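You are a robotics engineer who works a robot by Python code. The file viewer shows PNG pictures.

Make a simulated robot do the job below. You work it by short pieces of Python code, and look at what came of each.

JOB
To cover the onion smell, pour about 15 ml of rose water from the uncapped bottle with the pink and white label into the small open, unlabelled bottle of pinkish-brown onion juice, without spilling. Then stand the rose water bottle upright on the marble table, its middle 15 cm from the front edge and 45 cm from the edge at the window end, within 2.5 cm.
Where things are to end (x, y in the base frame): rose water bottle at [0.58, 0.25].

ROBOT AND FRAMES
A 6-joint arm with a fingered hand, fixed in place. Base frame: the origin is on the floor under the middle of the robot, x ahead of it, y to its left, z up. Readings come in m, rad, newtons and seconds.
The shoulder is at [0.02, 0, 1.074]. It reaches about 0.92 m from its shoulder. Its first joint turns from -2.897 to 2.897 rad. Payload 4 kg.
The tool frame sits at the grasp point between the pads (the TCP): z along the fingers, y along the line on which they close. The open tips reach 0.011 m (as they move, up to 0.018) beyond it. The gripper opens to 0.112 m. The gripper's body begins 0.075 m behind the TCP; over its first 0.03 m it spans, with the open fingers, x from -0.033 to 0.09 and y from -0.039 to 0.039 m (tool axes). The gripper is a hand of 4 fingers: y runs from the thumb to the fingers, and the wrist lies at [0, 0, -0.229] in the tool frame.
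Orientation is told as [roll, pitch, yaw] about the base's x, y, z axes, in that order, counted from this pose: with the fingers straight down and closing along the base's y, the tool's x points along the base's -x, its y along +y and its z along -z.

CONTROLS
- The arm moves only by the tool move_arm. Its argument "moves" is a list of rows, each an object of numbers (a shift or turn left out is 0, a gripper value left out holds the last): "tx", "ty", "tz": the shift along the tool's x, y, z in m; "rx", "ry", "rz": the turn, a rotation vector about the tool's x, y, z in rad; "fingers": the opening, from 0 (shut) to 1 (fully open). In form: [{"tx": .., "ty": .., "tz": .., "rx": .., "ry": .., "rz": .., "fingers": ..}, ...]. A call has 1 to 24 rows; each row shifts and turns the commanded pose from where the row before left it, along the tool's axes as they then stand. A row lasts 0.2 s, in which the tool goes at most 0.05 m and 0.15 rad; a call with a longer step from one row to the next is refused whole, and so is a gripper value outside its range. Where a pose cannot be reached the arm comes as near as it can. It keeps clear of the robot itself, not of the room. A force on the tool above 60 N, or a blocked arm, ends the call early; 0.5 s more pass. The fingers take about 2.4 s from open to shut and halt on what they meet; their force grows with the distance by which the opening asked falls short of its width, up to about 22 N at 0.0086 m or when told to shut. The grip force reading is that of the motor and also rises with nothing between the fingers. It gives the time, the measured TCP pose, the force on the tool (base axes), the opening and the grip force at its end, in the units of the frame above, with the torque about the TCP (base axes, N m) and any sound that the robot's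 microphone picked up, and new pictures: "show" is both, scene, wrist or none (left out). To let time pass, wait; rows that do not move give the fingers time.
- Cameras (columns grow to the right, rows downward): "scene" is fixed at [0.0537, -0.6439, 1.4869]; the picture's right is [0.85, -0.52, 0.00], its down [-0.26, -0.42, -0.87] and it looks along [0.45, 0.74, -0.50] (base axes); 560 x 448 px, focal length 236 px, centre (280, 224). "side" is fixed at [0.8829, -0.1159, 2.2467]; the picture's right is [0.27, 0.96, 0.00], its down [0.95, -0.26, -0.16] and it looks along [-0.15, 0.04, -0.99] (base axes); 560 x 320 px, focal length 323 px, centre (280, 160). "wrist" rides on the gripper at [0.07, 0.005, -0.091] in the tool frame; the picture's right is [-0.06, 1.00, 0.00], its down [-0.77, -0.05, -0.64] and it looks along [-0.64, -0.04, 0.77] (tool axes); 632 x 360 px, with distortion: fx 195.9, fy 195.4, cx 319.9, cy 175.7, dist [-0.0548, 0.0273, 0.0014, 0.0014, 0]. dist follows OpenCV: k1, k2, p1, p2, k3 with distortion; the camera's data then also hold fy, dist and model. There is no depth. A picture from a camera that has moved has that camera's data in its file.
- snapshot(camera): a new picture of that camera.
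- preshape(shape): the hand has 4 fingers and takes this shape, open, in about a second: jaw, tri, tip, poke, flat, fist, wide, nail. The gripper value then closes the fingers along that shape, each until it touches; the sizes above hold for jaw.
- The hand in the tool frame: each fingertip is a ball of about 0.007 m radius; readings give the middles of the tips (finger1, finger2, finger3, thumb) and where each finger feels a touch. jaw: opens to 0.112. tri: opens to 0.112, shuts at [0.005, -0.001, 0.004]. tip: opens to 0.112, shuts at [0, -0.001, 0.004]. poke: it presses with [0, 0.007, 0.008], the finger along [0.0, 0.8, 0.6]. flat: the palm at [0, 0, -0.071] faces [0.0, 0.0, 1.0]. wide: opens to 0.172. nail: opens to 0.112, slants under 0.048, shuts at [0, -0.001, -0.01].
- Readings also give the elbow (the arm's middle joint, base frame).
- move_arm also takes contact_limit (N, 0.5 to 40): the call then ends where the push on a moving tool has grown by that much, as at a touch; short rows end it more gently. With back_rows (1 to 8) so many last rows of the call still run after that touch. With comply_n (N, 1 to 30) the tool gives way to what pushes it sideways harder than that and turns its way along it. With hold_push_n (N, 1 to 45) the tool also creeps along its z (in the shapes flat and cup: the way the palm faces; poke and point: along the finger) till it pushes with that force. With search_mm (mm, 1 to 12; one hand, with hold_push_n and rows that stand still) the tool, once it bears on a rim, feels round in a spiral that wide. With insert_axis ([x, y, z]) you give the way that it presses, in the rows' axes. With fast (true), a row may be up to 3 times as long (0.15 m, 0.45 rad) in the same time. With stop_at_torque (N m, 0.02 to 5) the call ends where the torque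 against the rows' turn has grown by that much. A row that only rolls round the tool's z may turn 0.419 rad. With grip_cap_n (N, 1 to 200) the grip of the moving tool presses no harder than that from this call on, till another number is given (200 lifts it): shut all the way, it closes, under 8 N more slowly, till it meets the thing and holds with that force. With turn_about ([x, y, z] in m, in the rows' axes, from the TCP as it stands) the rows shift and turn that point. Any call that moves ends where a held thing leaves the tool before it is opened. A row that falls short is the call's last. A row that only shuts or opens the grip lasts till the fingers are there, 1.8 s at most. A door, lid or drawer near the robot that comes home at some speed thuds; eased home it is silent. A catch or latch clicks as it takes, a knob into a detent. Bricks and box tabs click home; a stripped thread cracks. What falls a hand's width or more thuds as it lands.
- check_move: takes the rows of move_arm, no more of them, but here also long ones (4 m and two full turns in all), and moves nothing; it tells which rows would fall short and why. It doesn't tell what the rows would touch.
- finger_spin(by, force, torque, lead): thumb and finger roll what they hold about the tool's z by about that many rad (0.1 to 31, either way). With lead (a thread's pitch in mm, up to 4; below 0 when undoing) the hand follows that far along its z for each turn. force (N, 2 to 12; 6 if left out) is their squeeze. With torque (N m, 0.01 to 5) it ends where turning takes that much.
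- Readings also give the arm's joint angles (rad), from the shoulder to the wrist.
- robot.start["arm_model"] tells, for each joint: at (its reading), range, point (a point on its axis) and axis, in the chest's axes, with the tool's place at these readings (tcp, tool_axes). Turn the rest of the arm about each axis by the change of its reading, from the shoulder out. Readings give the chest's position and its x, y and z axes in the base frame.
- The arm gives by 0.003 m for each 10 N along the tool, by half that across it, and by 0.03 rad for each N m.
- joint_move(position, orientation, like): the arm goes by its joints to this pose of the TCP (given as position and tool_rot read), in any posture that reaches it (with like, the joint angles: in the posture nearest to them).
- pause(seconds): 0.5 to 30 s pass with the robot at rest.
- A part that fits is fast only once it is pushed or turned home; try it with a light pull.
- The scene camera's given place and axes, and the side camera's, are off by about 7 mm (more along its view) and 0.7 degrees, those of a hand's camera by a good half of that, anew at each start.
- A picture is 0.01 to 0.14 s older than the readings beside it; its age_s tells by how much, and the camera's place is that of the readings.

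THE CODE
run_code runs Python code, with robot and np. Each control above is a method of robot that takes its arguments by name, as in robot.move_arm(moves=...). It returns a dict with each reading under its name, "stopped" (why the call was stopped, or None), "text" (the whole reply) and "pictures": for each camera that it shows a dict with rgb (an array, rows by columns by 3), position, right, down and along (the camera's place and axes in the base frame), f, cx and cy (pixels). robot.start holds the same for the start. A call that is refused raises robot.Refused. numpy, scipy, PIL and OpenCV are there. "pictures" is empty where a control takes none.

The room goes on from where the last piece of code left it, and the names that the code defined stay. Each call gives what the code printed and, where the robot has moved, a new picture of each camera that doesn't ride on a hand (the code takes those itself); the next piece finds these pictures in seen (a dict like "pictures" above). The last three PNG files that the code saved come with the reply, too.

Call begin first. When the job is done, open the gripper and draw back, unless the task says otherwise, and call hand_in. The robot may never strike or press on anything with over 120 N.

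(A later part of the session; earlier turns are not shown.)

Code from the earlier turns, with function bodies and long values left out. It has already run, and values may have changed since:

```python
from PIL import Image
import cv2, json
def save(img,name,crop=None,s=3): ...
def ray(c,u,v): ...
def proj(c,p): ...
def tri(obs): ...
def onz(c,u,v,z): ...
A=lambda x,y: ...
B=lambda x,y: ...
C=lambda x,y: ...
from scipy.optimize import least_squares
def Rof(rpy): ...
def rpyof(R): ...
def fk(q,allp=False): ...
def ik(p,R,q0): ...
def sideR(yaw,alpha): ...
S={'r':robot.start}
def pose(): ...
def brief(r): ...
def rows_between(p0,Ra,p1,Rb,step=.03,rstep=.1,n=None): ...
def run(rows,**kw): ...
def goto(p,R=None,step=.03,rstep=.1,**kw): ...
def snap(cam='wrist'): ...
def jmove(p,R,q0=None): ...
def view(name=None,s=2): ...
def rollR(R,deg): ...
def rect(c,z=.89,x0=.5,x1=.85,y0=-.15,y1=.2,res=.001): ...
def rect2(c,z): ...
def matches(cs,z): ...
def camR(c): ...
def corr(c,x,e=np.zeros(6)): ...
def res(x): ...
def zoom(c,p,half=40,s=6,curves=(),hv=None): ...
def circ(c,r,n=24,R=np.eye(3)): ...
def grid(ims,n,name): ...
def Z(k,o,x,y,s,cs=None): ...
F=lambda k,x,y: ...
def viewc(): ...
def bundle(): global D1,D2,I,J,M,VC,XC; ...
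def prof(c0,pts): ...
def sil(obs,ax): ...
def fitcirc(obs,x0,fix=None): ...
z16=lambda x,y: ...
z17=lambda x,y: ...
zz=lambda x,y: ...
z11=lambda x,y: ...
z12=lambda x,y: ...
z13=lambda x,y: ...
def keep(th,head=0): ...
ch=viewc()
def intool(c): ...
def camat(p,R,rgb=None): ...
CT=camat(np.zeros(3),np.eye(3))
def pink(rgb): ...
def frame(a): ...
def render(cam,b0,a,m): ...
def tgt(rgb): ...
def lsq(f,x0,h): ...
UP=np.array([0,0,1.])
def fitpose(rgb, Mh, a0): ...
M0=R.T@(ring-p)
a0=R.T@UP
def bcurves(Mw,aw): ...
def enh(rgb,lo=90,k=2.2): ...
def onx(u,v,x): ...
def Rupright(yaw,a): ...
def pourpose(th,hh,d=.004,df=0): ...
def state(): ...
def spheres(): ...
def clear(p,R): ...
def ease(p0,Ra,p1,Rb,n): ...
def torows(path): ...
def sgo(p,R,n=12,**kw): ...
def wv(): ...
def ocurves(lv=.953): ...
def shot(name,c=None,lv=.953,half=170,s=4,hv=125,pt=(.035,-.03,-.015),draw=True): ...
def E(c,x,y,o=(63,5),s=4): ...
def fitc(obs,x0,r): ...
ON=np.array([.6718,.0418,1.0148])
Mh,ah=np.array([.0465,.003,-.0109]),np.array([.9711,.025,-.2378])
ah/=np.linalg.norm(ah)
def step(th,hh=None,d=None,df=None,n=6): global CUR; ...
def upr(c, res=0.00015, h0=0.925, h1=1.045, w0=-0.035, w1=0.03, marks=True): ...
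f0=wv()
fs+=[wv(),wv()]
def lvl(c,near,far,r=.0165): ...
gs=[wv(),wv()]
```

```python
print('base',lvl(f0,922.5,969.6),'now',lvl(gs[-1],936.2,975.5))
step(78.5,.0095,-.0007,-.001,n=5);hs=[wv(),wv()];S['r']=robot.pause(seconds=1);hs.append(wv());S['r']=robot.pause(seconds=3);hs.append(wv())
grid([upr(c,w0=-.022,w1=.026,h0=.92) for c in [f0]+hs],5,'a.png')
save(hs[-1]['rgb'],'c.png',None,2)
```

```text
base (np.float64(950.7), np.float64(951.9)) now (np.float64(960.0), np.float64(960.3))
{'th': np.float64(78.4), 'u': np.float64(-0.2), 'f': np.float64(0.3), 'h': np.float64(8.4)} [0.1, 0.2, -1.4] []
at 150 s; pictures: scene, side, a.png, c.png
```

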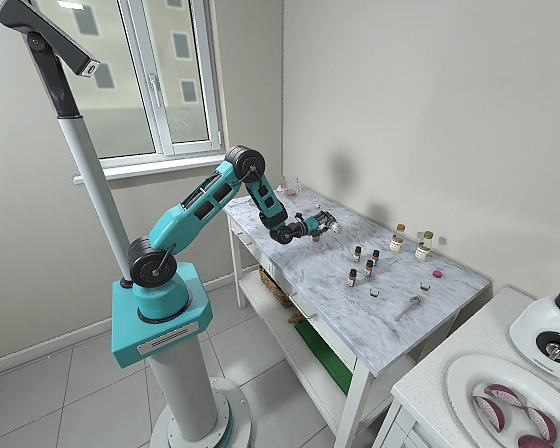

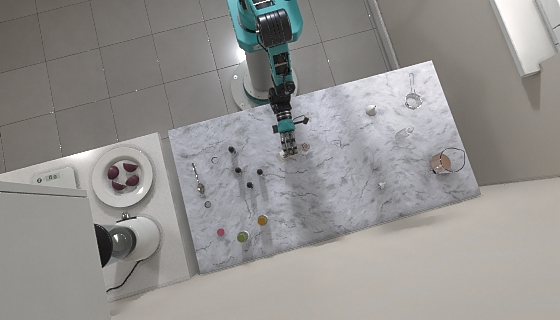

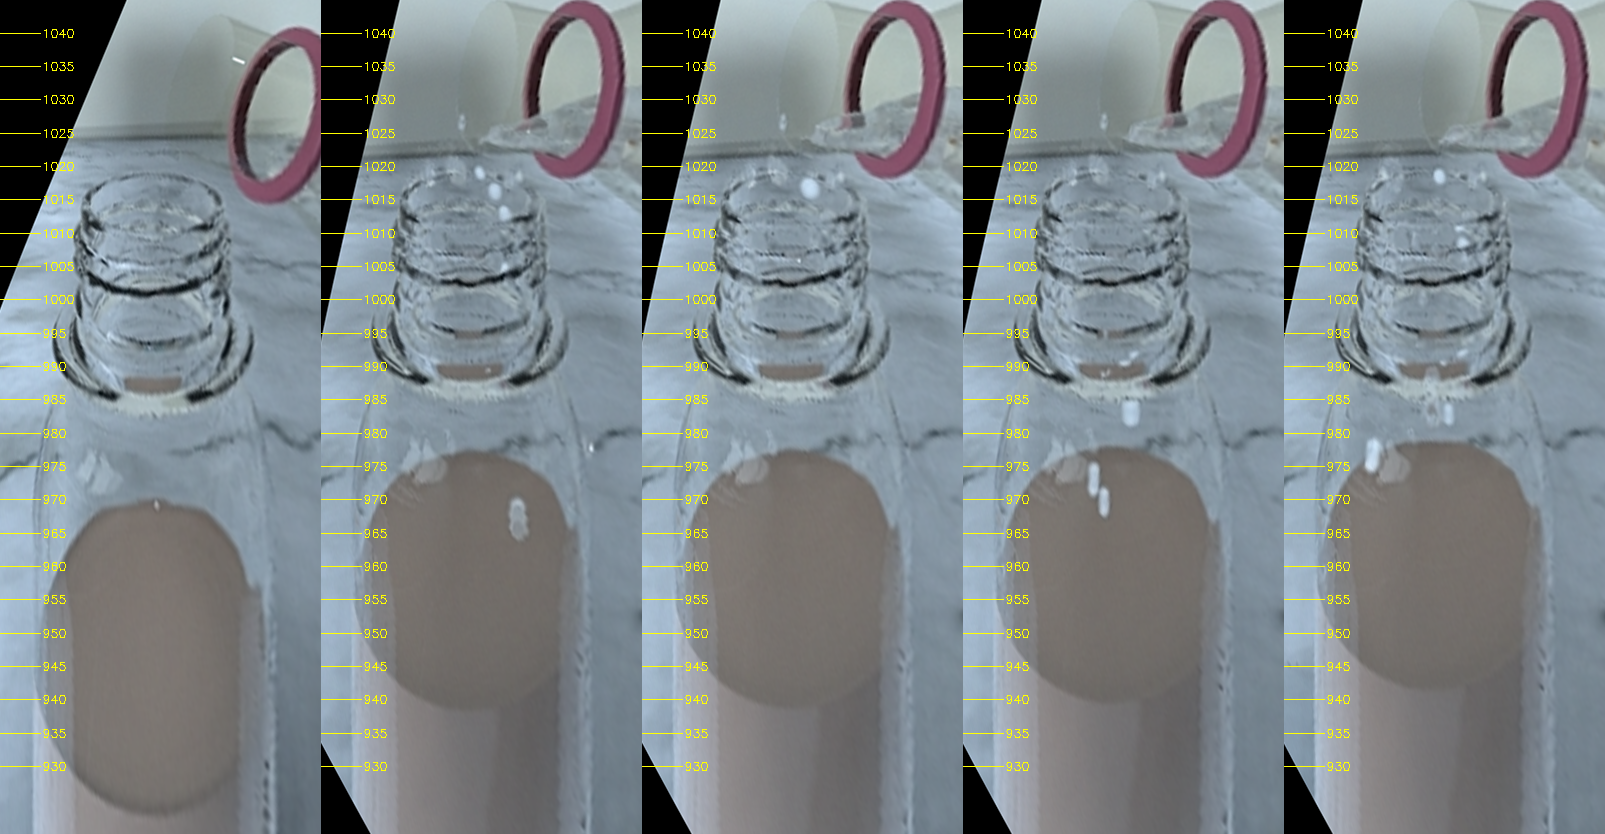

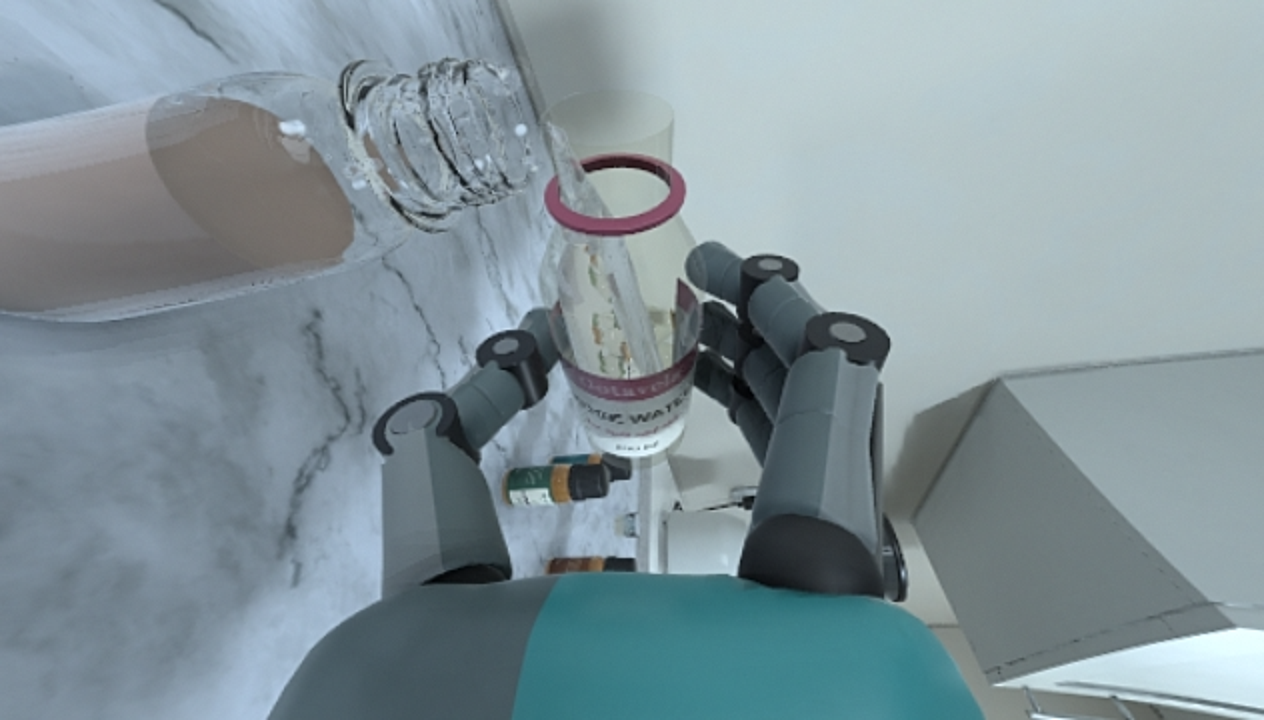

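```python
step(73,.0105,n=5);S['r']=robot.pause(seconds=1);k0=wv()
def cr(c): return cv2.resize(c['rgb'][0:200,0:200],None,fx=2.5,fy=2.5,interpolation=cv2.INTER_CUBIC)
grid([cr(c) for c in (gs[-1],hs[0],hs[1],hs[2],hs[3],k0)],3,'a.png')
grid([upr(c,w0=-.022,w1=.026,h0=.92) for c in [f0,k0]],2,'b.png')
save(snap('side')['rgb'],'c.png',(275,120,335,170),14)
```

```text
{'th': np.float64(73.32), 'u': np.float64(0.0), 'f': np.float64(-0.4), 'h': np.float64(8.2)} [0.4, -0.2, -0.4] []
at 155 s; pictures: scene, side, a.png, b.png, c.png
```

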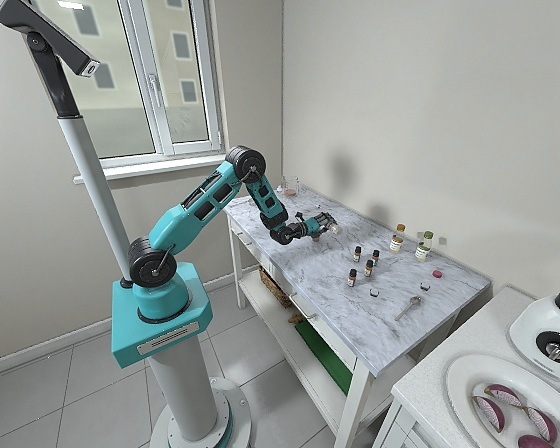

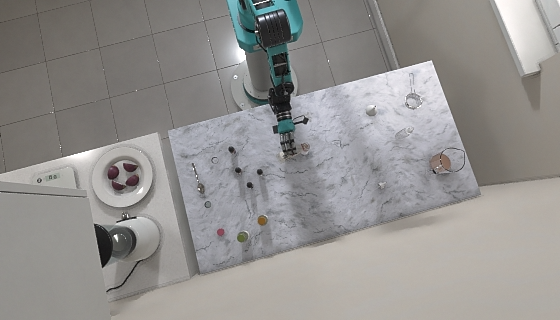

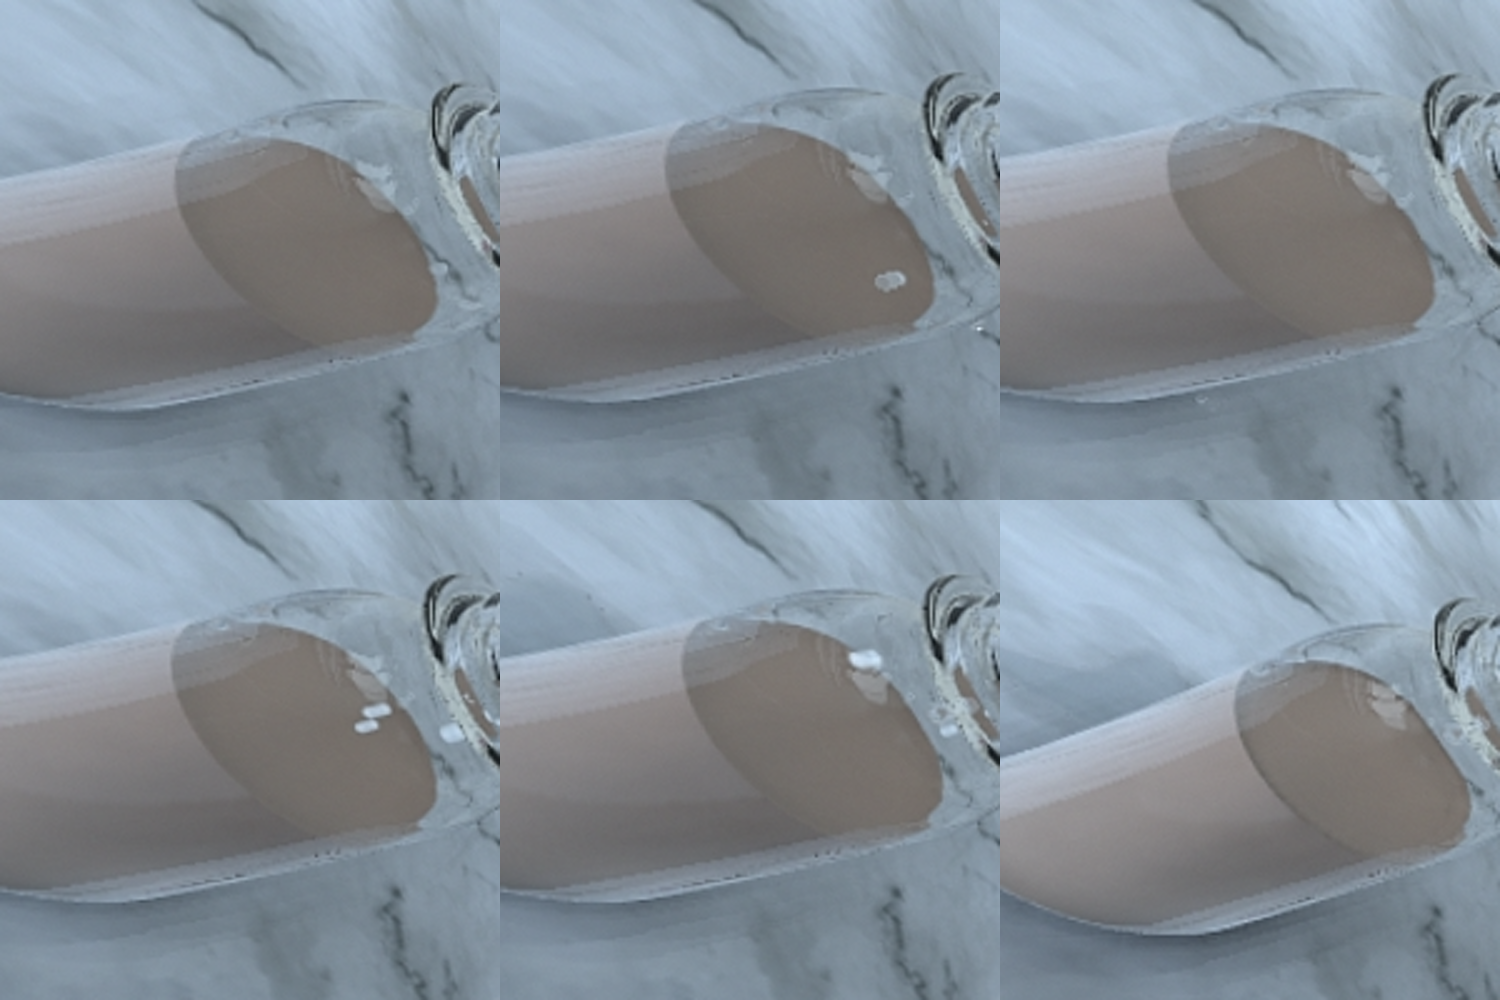

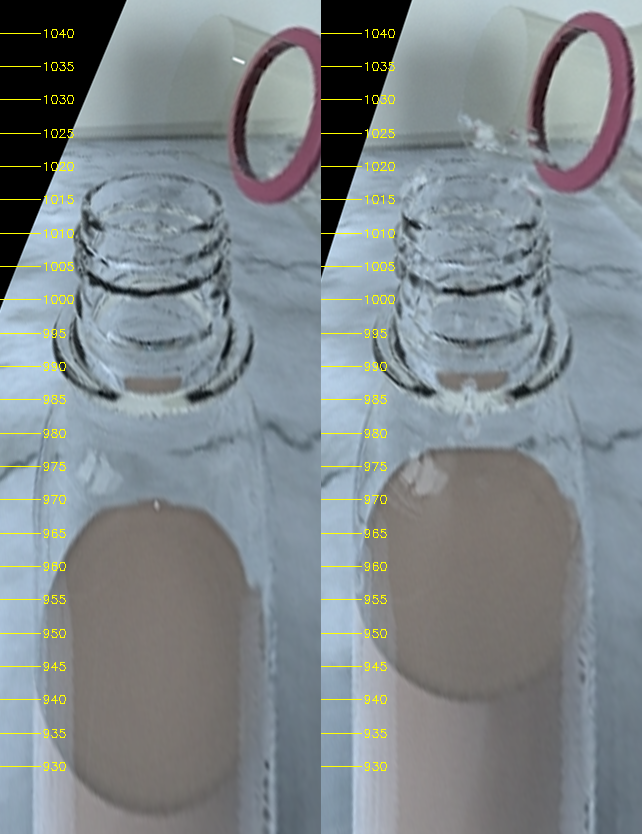

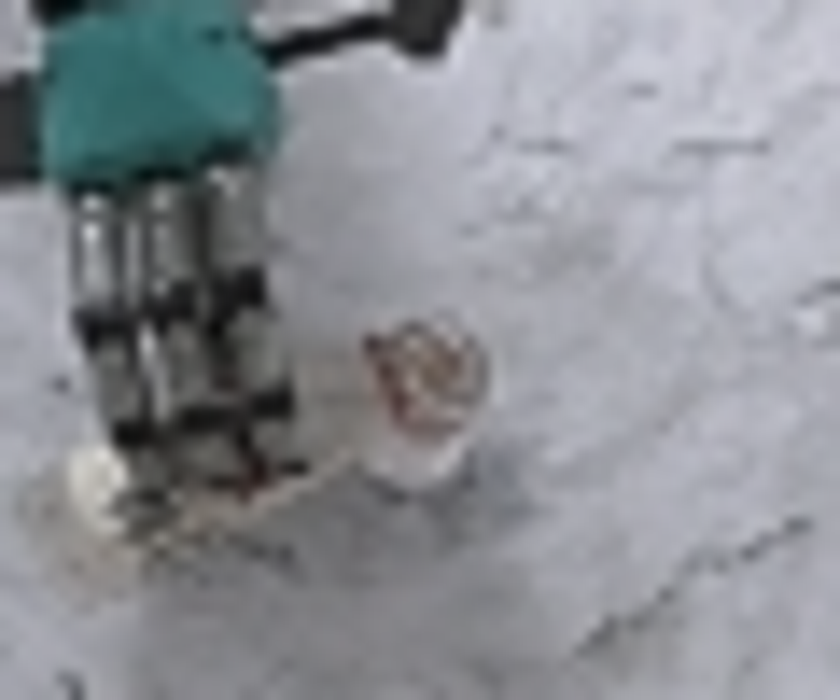

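```python
print('base',lvl(f0,922.5,969.6),'now',lvl(k0,939.8,977.8))
def rt(c): return cv2.resize(rect(c,.9008,.62,.76,-.02,.12,.0004)[:350,:350],None,fx=1.4,fy=1.4)
grid([rt(c) for c in (f0,gs[-1],hs[2],hs[3],k0,wv())],3,'a.png')
print(fitpose(k0['rgb'],Mh,ah))
grid([upr(c,res=.00006,w0=-.02,w1=.026,h0=.995) for c in [hs[3],k0]],2,'b.png')
```

```text
base (np.float64(950.7), np.float64(951.9)) now (np.float64(963.2), np.float64(962.6))
(array([ 0.0463,  0.003 , -0.0113]), array([ 0.9699,  0.0129, -0.243 ]), 257.5621032714844)
at 155 s; pictures: a.png, b.png
```

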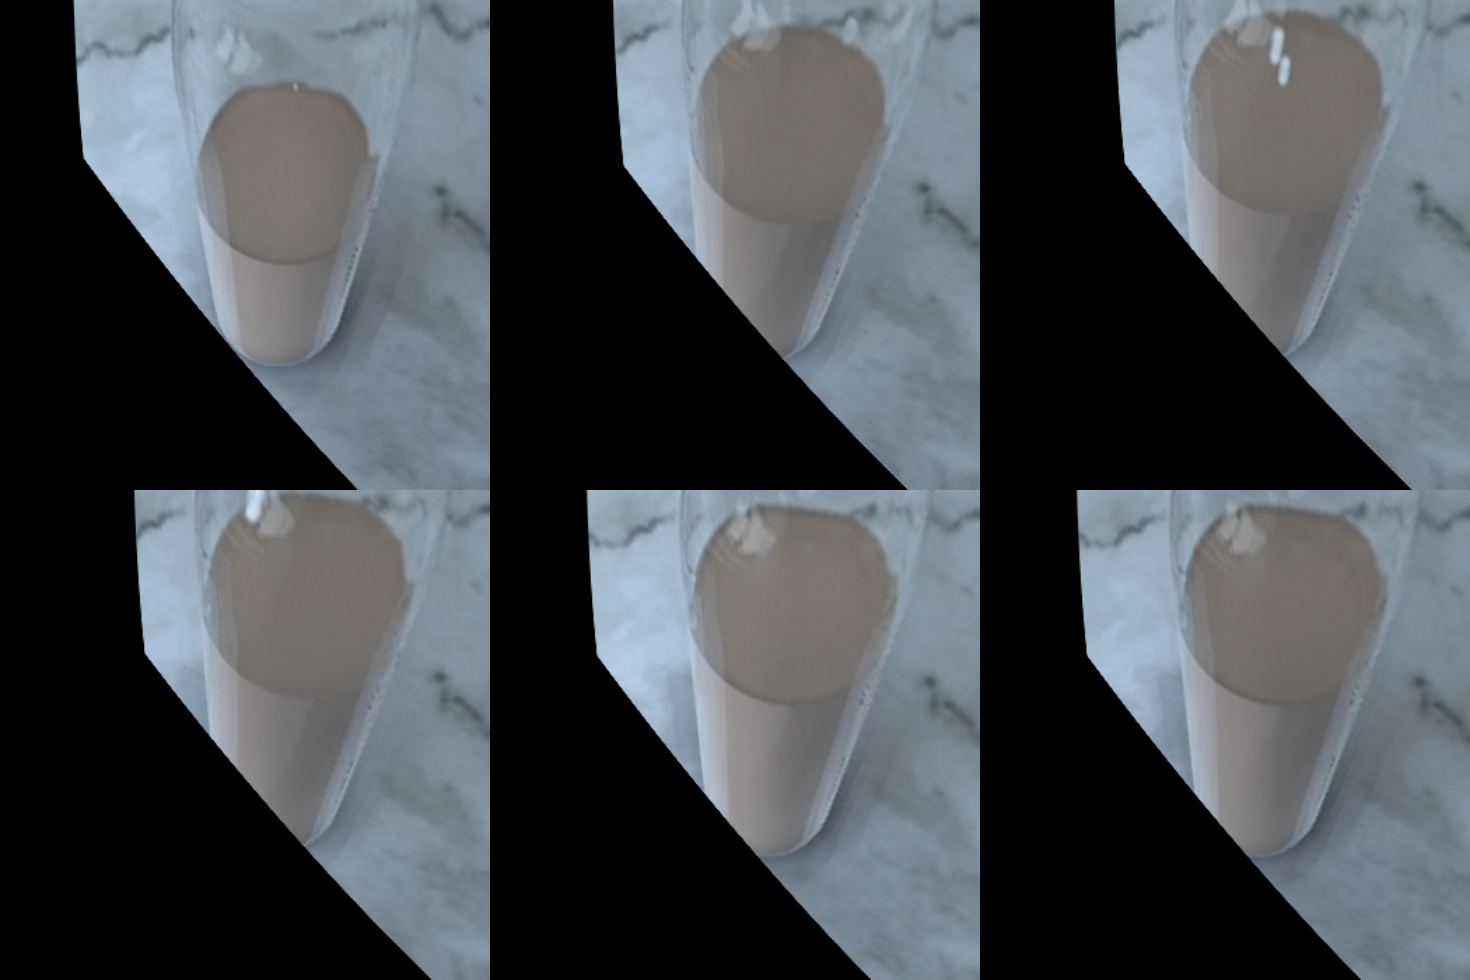

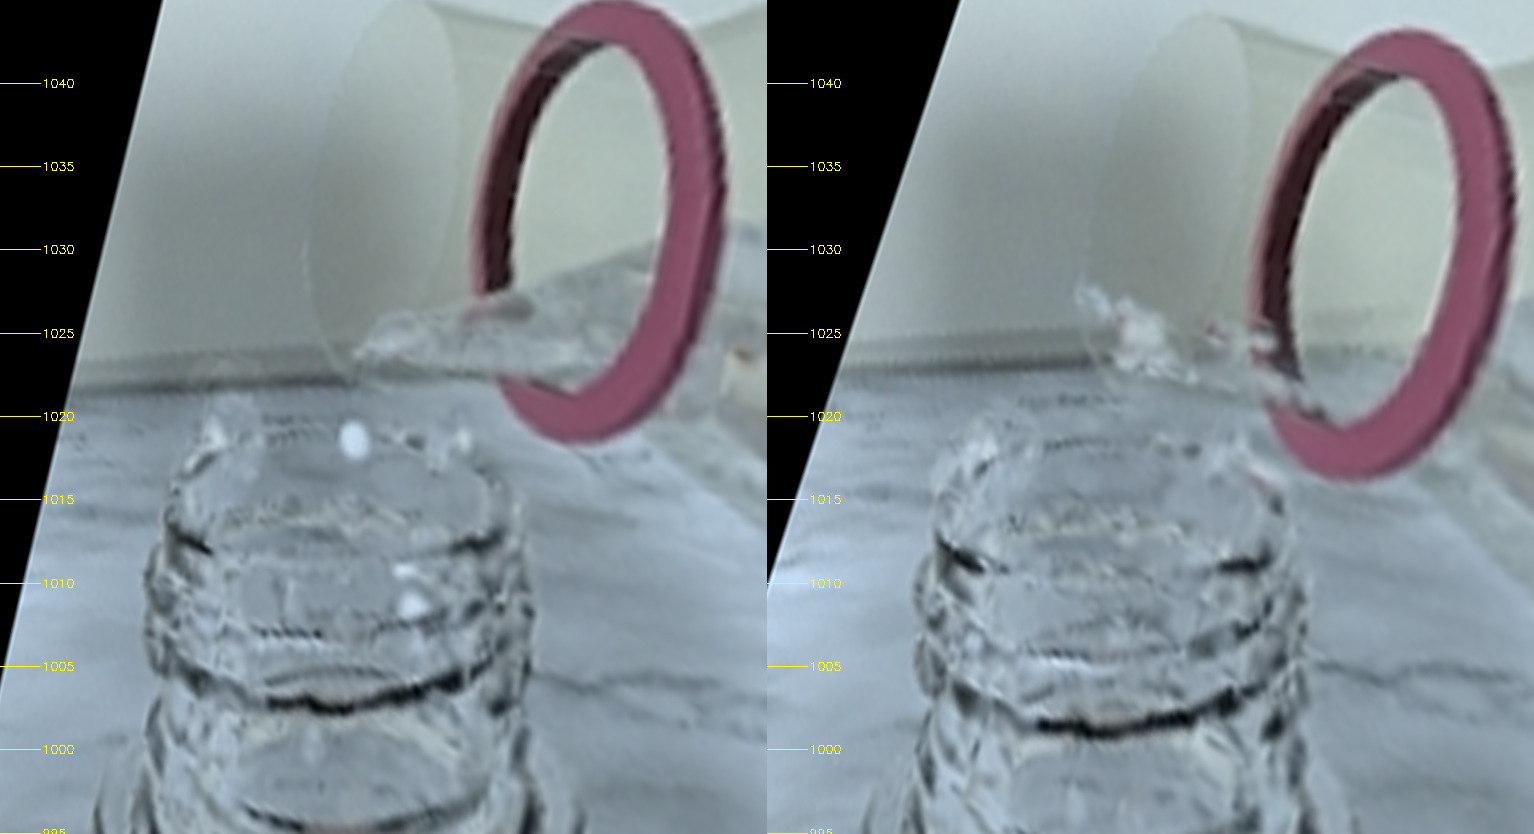

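```python
step(76.3,.0075,.0003,-.0025,n=6);S['r']=robot.pause(seconds=.7);k1=wv();print(state())
grid([upr(c,res=.00006,w0=-.02,w1=.026,h0=.995) for c in [k1]],1,'b.png')
print(clear(*pose()))
```

```text
{'th': np.float64(75.93), 'u': np.float64(-1.9), 'f': np.float64(-1.1), 'h': np.float64(6.6)} [-0.3, -0.2, -2.3] []
{'th': np.float64(75.93), 'u': np.float64(-1.9), 'f': np.float64(-1.1), 'h': np.float64(6.7)}
(np.float64(0.0259), np.float64(0.0017), np.float64(0.957))
at 157 s; pictures: scene, side, b.png
```

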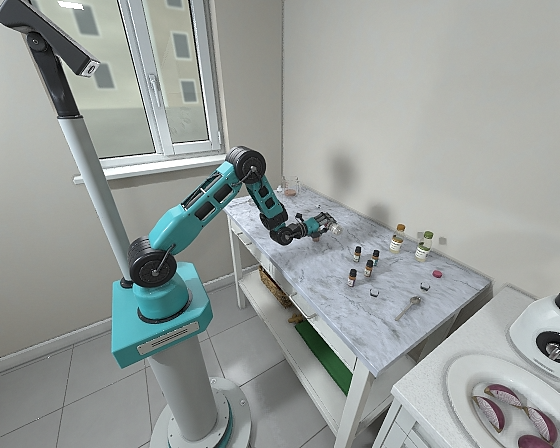

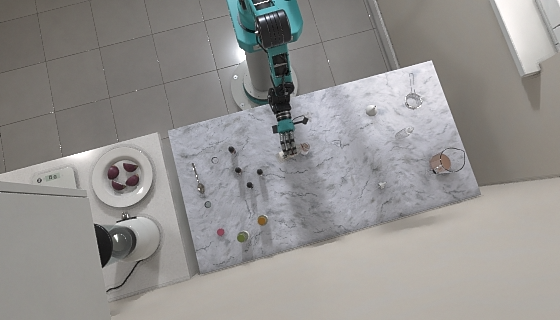

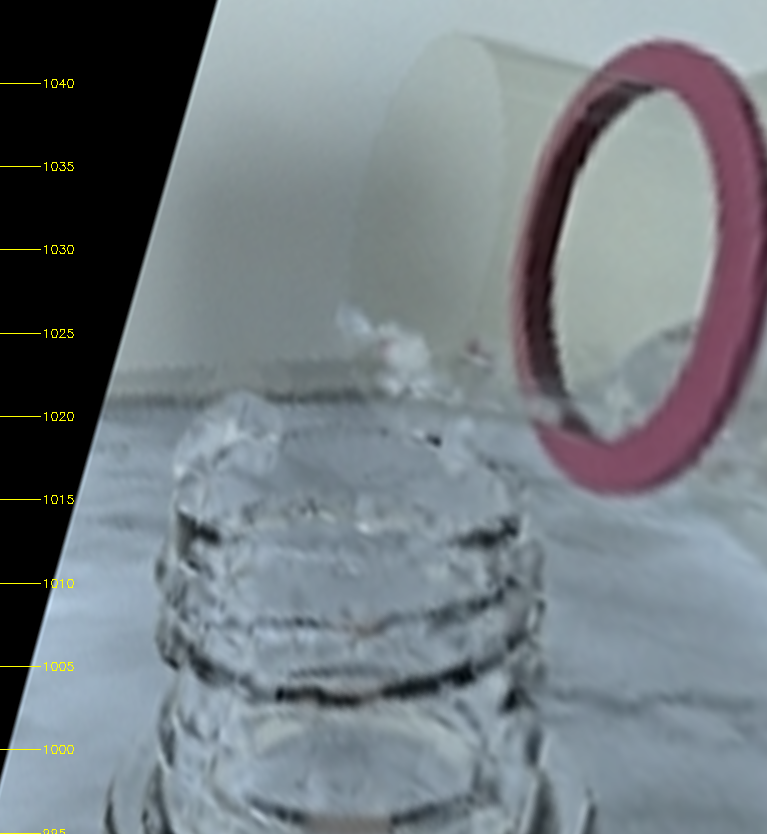

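```python
step(77.5,.0075,.0,-.0035,n=4);ms=[wv()]
step(79.5,.0075,.0,-.0035,n=5);ms+=[wv()];S['r']=robot.pause(seconds=.8);ms.append(wv());S['r']=robot.pause(seconds=.5);ms.append(wv())
step(75,.0085,.0,-.003,n=4);S['r']=robot.pause(seconds=1);ms.append(wv())
grid([upr(c,w0=-.022,w1=.026,h0=.92) for c in ms],5,'a.png')
save(ms[-1]['rgb'],'c.png',None,2)
```

```text
{'th': np.float64(77.25), 'u': np.float64(-0.1), 'f': np.float64(-3.1), 'h': np.float64(6.2)} [0.4, 0.0, -0.7] []
{'th': np.float64(79.33), 'u': np.float64(-0.2), 'f': np.float64(-2.8), 'h': np.float64(5.8)} [0.0, 0.0, -0.5] []
{'th': np.float64(75.17), 'u': np.float64(-0.5), 'f': np.float64(-2.2), 'h': np.float64(7.5)} [-0.5, 0.4, -0.9] []
at 164 s; pictures: scene, side, a.png, c.png
```

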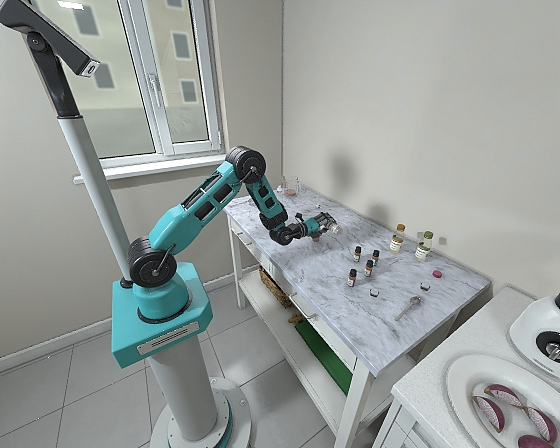

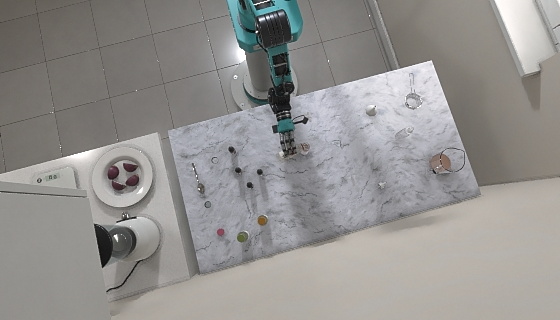

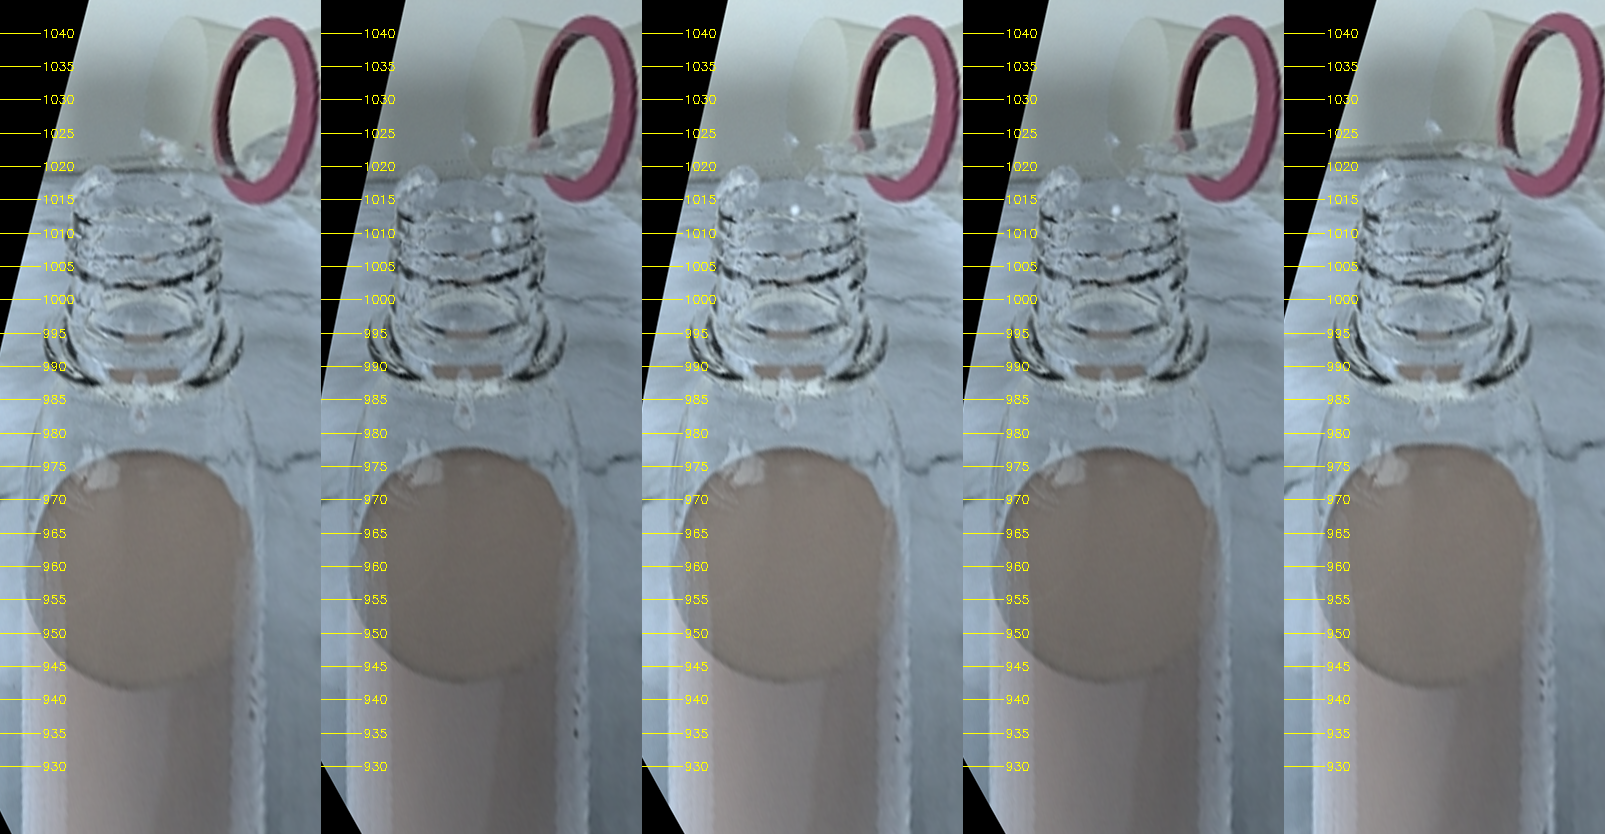

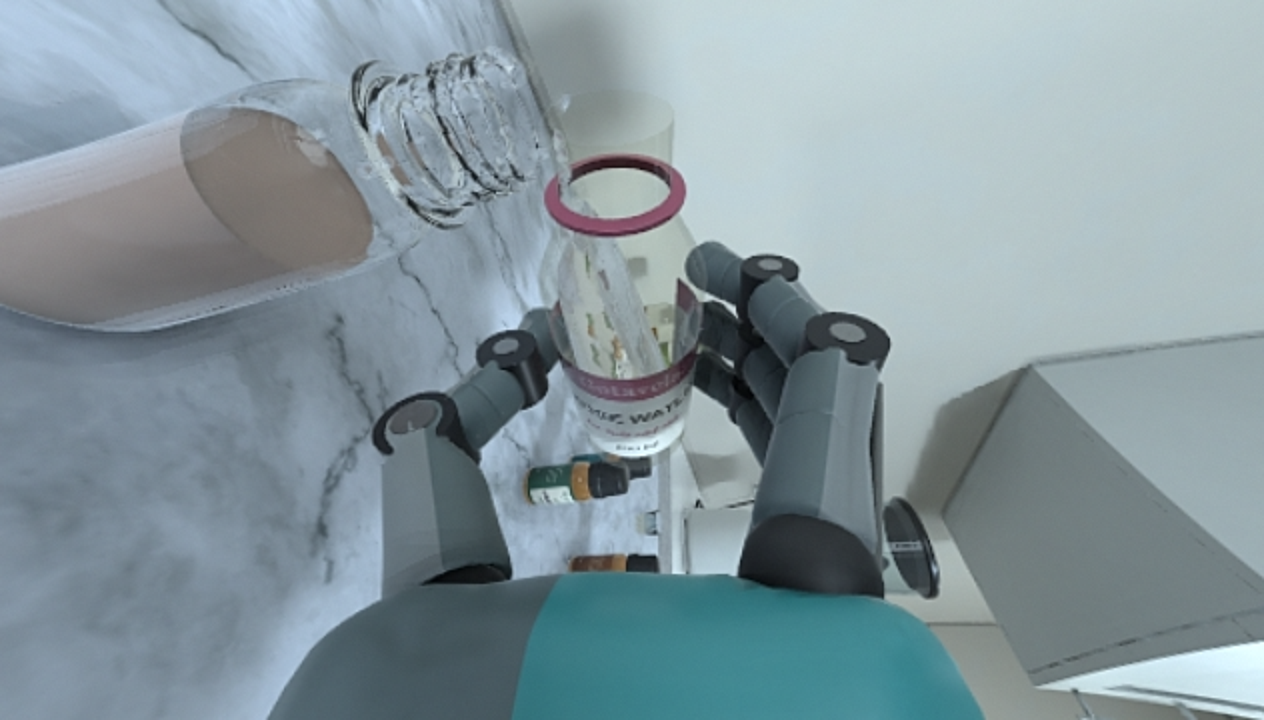

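```python
step(66,.013,.002,-.002,n=8)
step(58,.028,.003,-.001,n=8)
step(45,.055,.015,0,n=10)
step(25,.09,.04,0,n=10);n1=wv()
step(0,.12,.06,0,n=12);S['r']=robot.pause(seconds=20);print(S['r']['mean force']);n2=wv()
Mn,an,e=fitpose(n2['rgb'],Mh,ah);print(Mn,an,e)
a1=zoom(camat(np.zeros(3),np.eye(3),enh(ch['rgb'],50,1.7)),M0-a0*.03,50,7,[],hv=60)
a2=zoom(camat(np.zeros(3),np.eye(3),enh(n2['rgb'],50,1.7)),M0-a0*.03,50,7,[],hv=60)
grid([a1,a2],2,'a.png');save(n2['rgb'],'b.png',None,2);save(n1['rgb'],'c.png',None,2)
```

```text
{'th': np.float64(66.38), 'u': np.float64(-3.1), 'f': np.float64(-1.1), 'h': np.float64(11.3)} [0.4, -0.7, -0.6] []
{'th': np.float64(58.13), 'u': np.float64(-3.7), 'f': np.float64(-0.1), 'h': np.float64(26.4)} [-0.6, -0.2, -0.6] []
{'th': np.float64(45.29), 'u': np.float64(-15.8), 'f': np.float64(1.8), 'h': np.float64(54.8)} [0.0, -1.2, -2.0] []
{'th': np.float64(25.09), 'u': np.float64(-41.6), 'f': np.float64(0.4), 'h': np.float64(87.9)} [-0.2, 0.2, -1.4] []
{'th': np.float64(0.18), 'u': np.float64(-78.1), 'f': np.float64(9.9), 'h': np.float64(118.6)} [0.0, -0.7, -1.0] []
[-0.02, -0.06, -0.99]
[ 0.046   0.003  -0.0121] [ 0.9669  0.0249 -0.254 ] 349.058349609375
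at 195 s; pictures: scene, side, a.png, b.png, c.png
```

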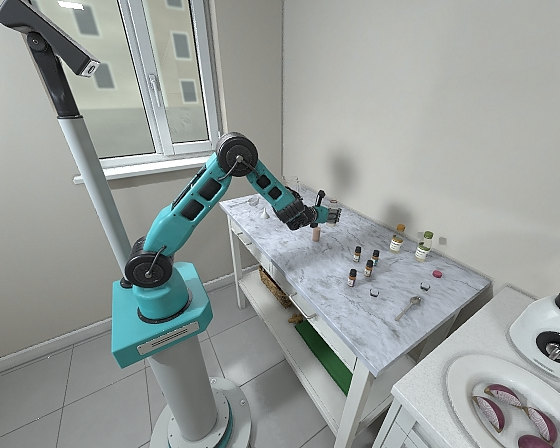

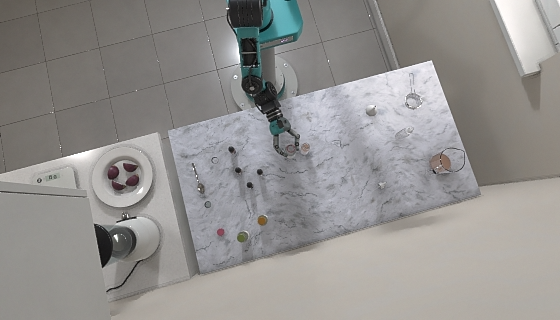

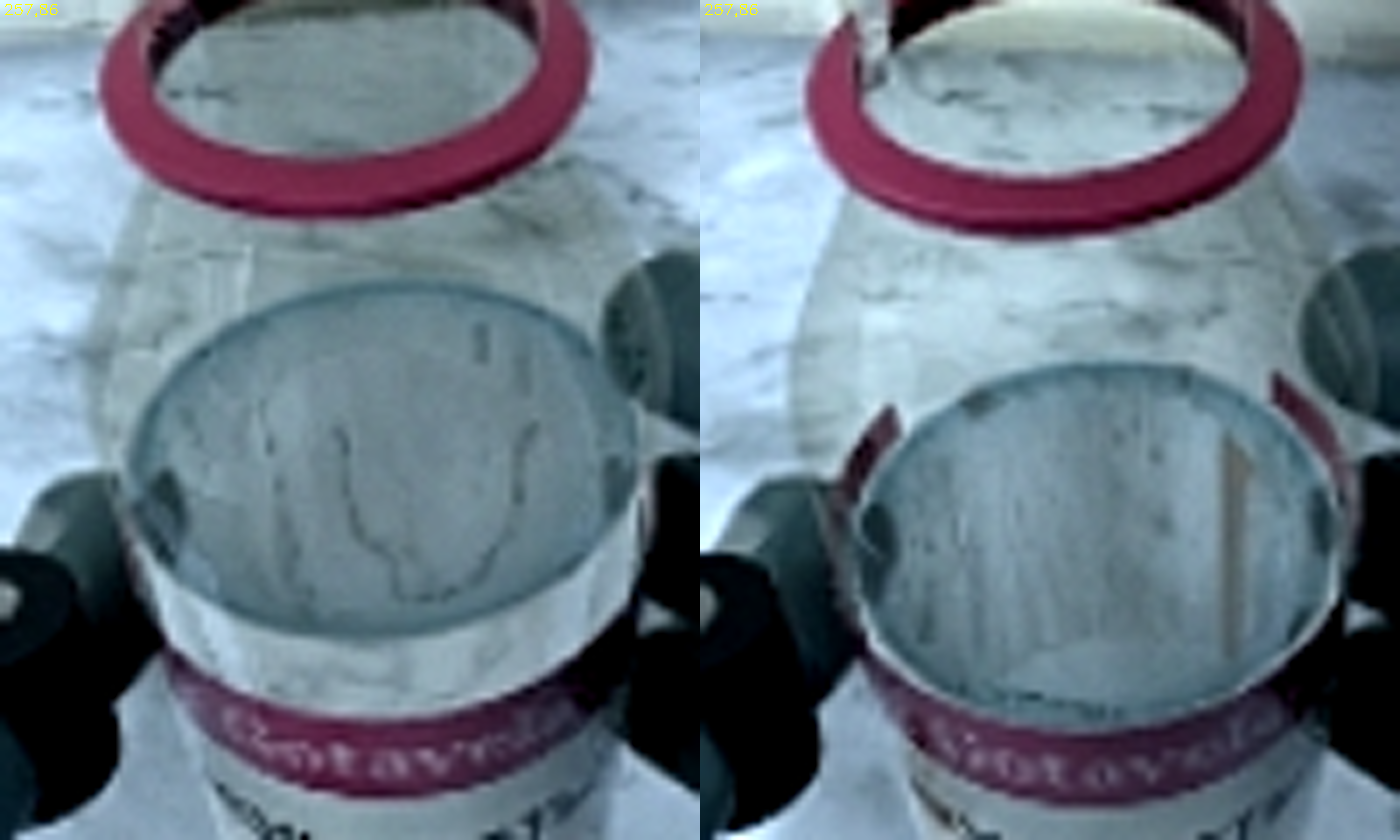

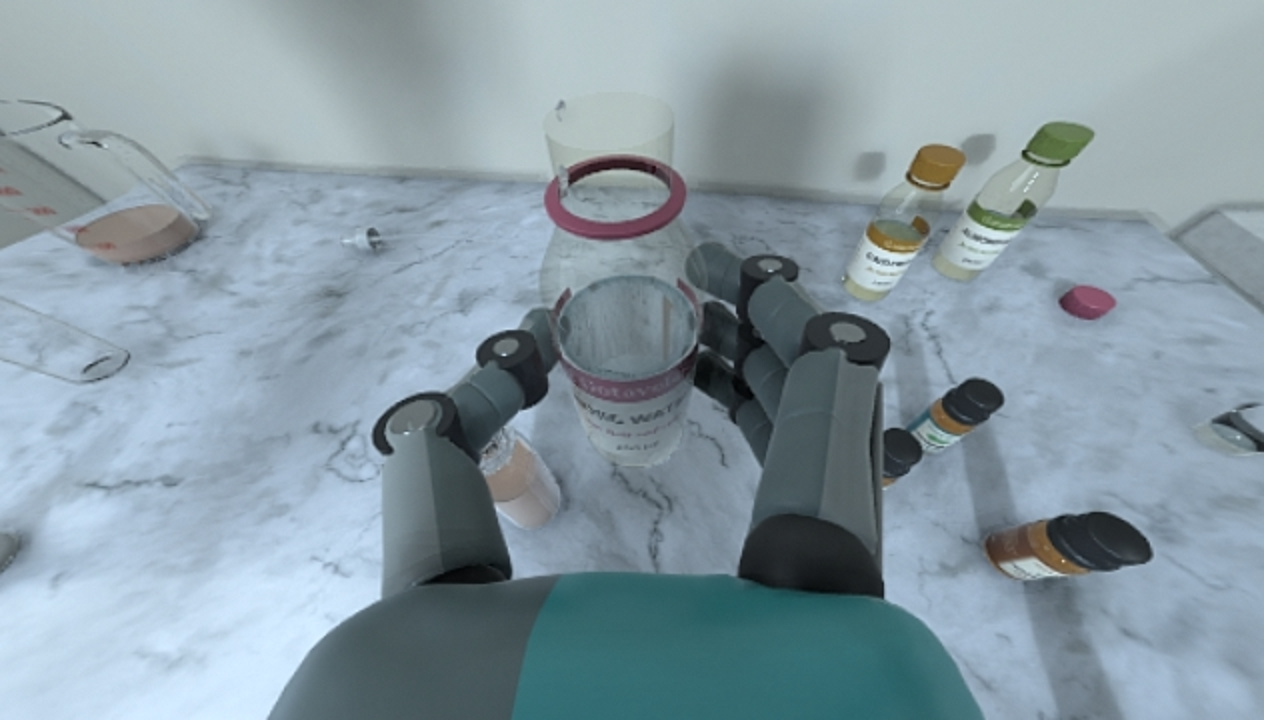

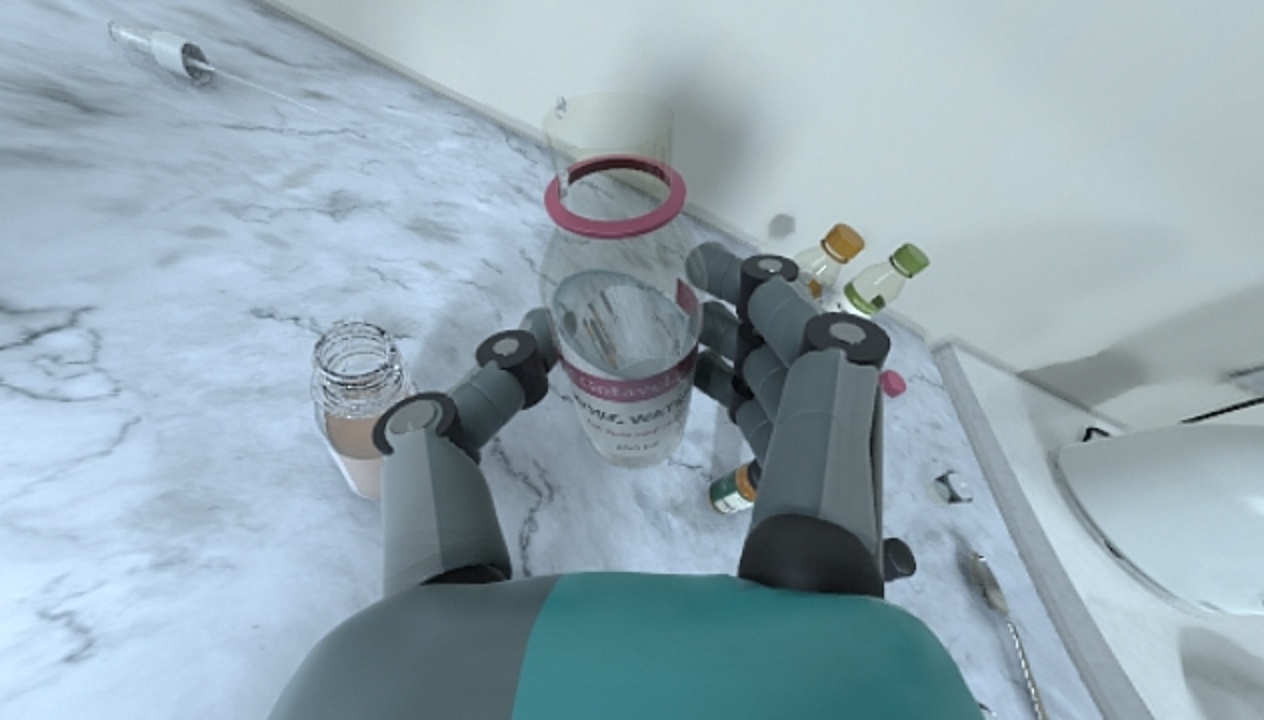

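```python
def roselevel(pts,Mx,ax,up,r=.0196):
    # horizontal section of the bottle at height h on its axis
    def f(x):
        c0=Mx+ax*(x[0]-.1074);out=[]
        for u,v in pts:
            o,d=ray(CT,u,v);q=o+d*((c0-o)@up)/(d@up);w=q-c0;w-=ax*(w@ax);out.append(np.linalg.norm(w)-x[1])
        return np.array(out)*1e3
    s=least_squares(f,[.07,r],x_scale=.001);return s.x,np.abs(s.fun).max()
T7=lambda x,y:(257+(x%700+.5)/7-.5,86+(y+.5)/7-.5)
pa=[T7(*w) for w in[(127,470),(200,343),(405,280),(560,325),(641,440),(570,572),(360,638),(200,598)]]
pb=[T7(*w) for w in[(858,540),(925,422),(1130,363),(1265,408),(1341,520),(1270,655),(1085,724),(930,680)]]
Mc,ac,_=fitpose(ch['rgb'],Mh,ah)
print(roselevel(pa,Mc,ac,ch['R'].T@UP),roselevel(pb,Mn,an,n2['R'].T@UP),roselevel(pb,Mh,ah,n2['R'].T@UP))
Ru=Rupright(np.radians(5),ah)
sgo((.60,-.035,1.06),Ru,n=12);sgo((.585,-.025,1.01),Ru,n=10);o1=wv();save(o1['rgb'],'a.png',None,2)
Image.fromarray(zoom(o1,ON-[0,0,.06],70,7,[(circ(ON,.0105),(0,255,0))],hv=70)).save('b.png')
```

```text
(array([0.0766, 0.0191]), np.float64(0.5774773700552606)) (array([0.0677, 0.019 ]), np.float64(0.5909519603510515)) (array([0.0668, 0.0191]), np.float64(0.538799408440406))
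err [ 0.0001 -0.0003 -0.0003] [-0.2107 -0.0798 -0.1323]
err [ 0.0006 -0.0002 -0.0008] [-0.142  -0.0076  0.4881]
at 200 s; pictures: scene, side, a.png, b.png
```

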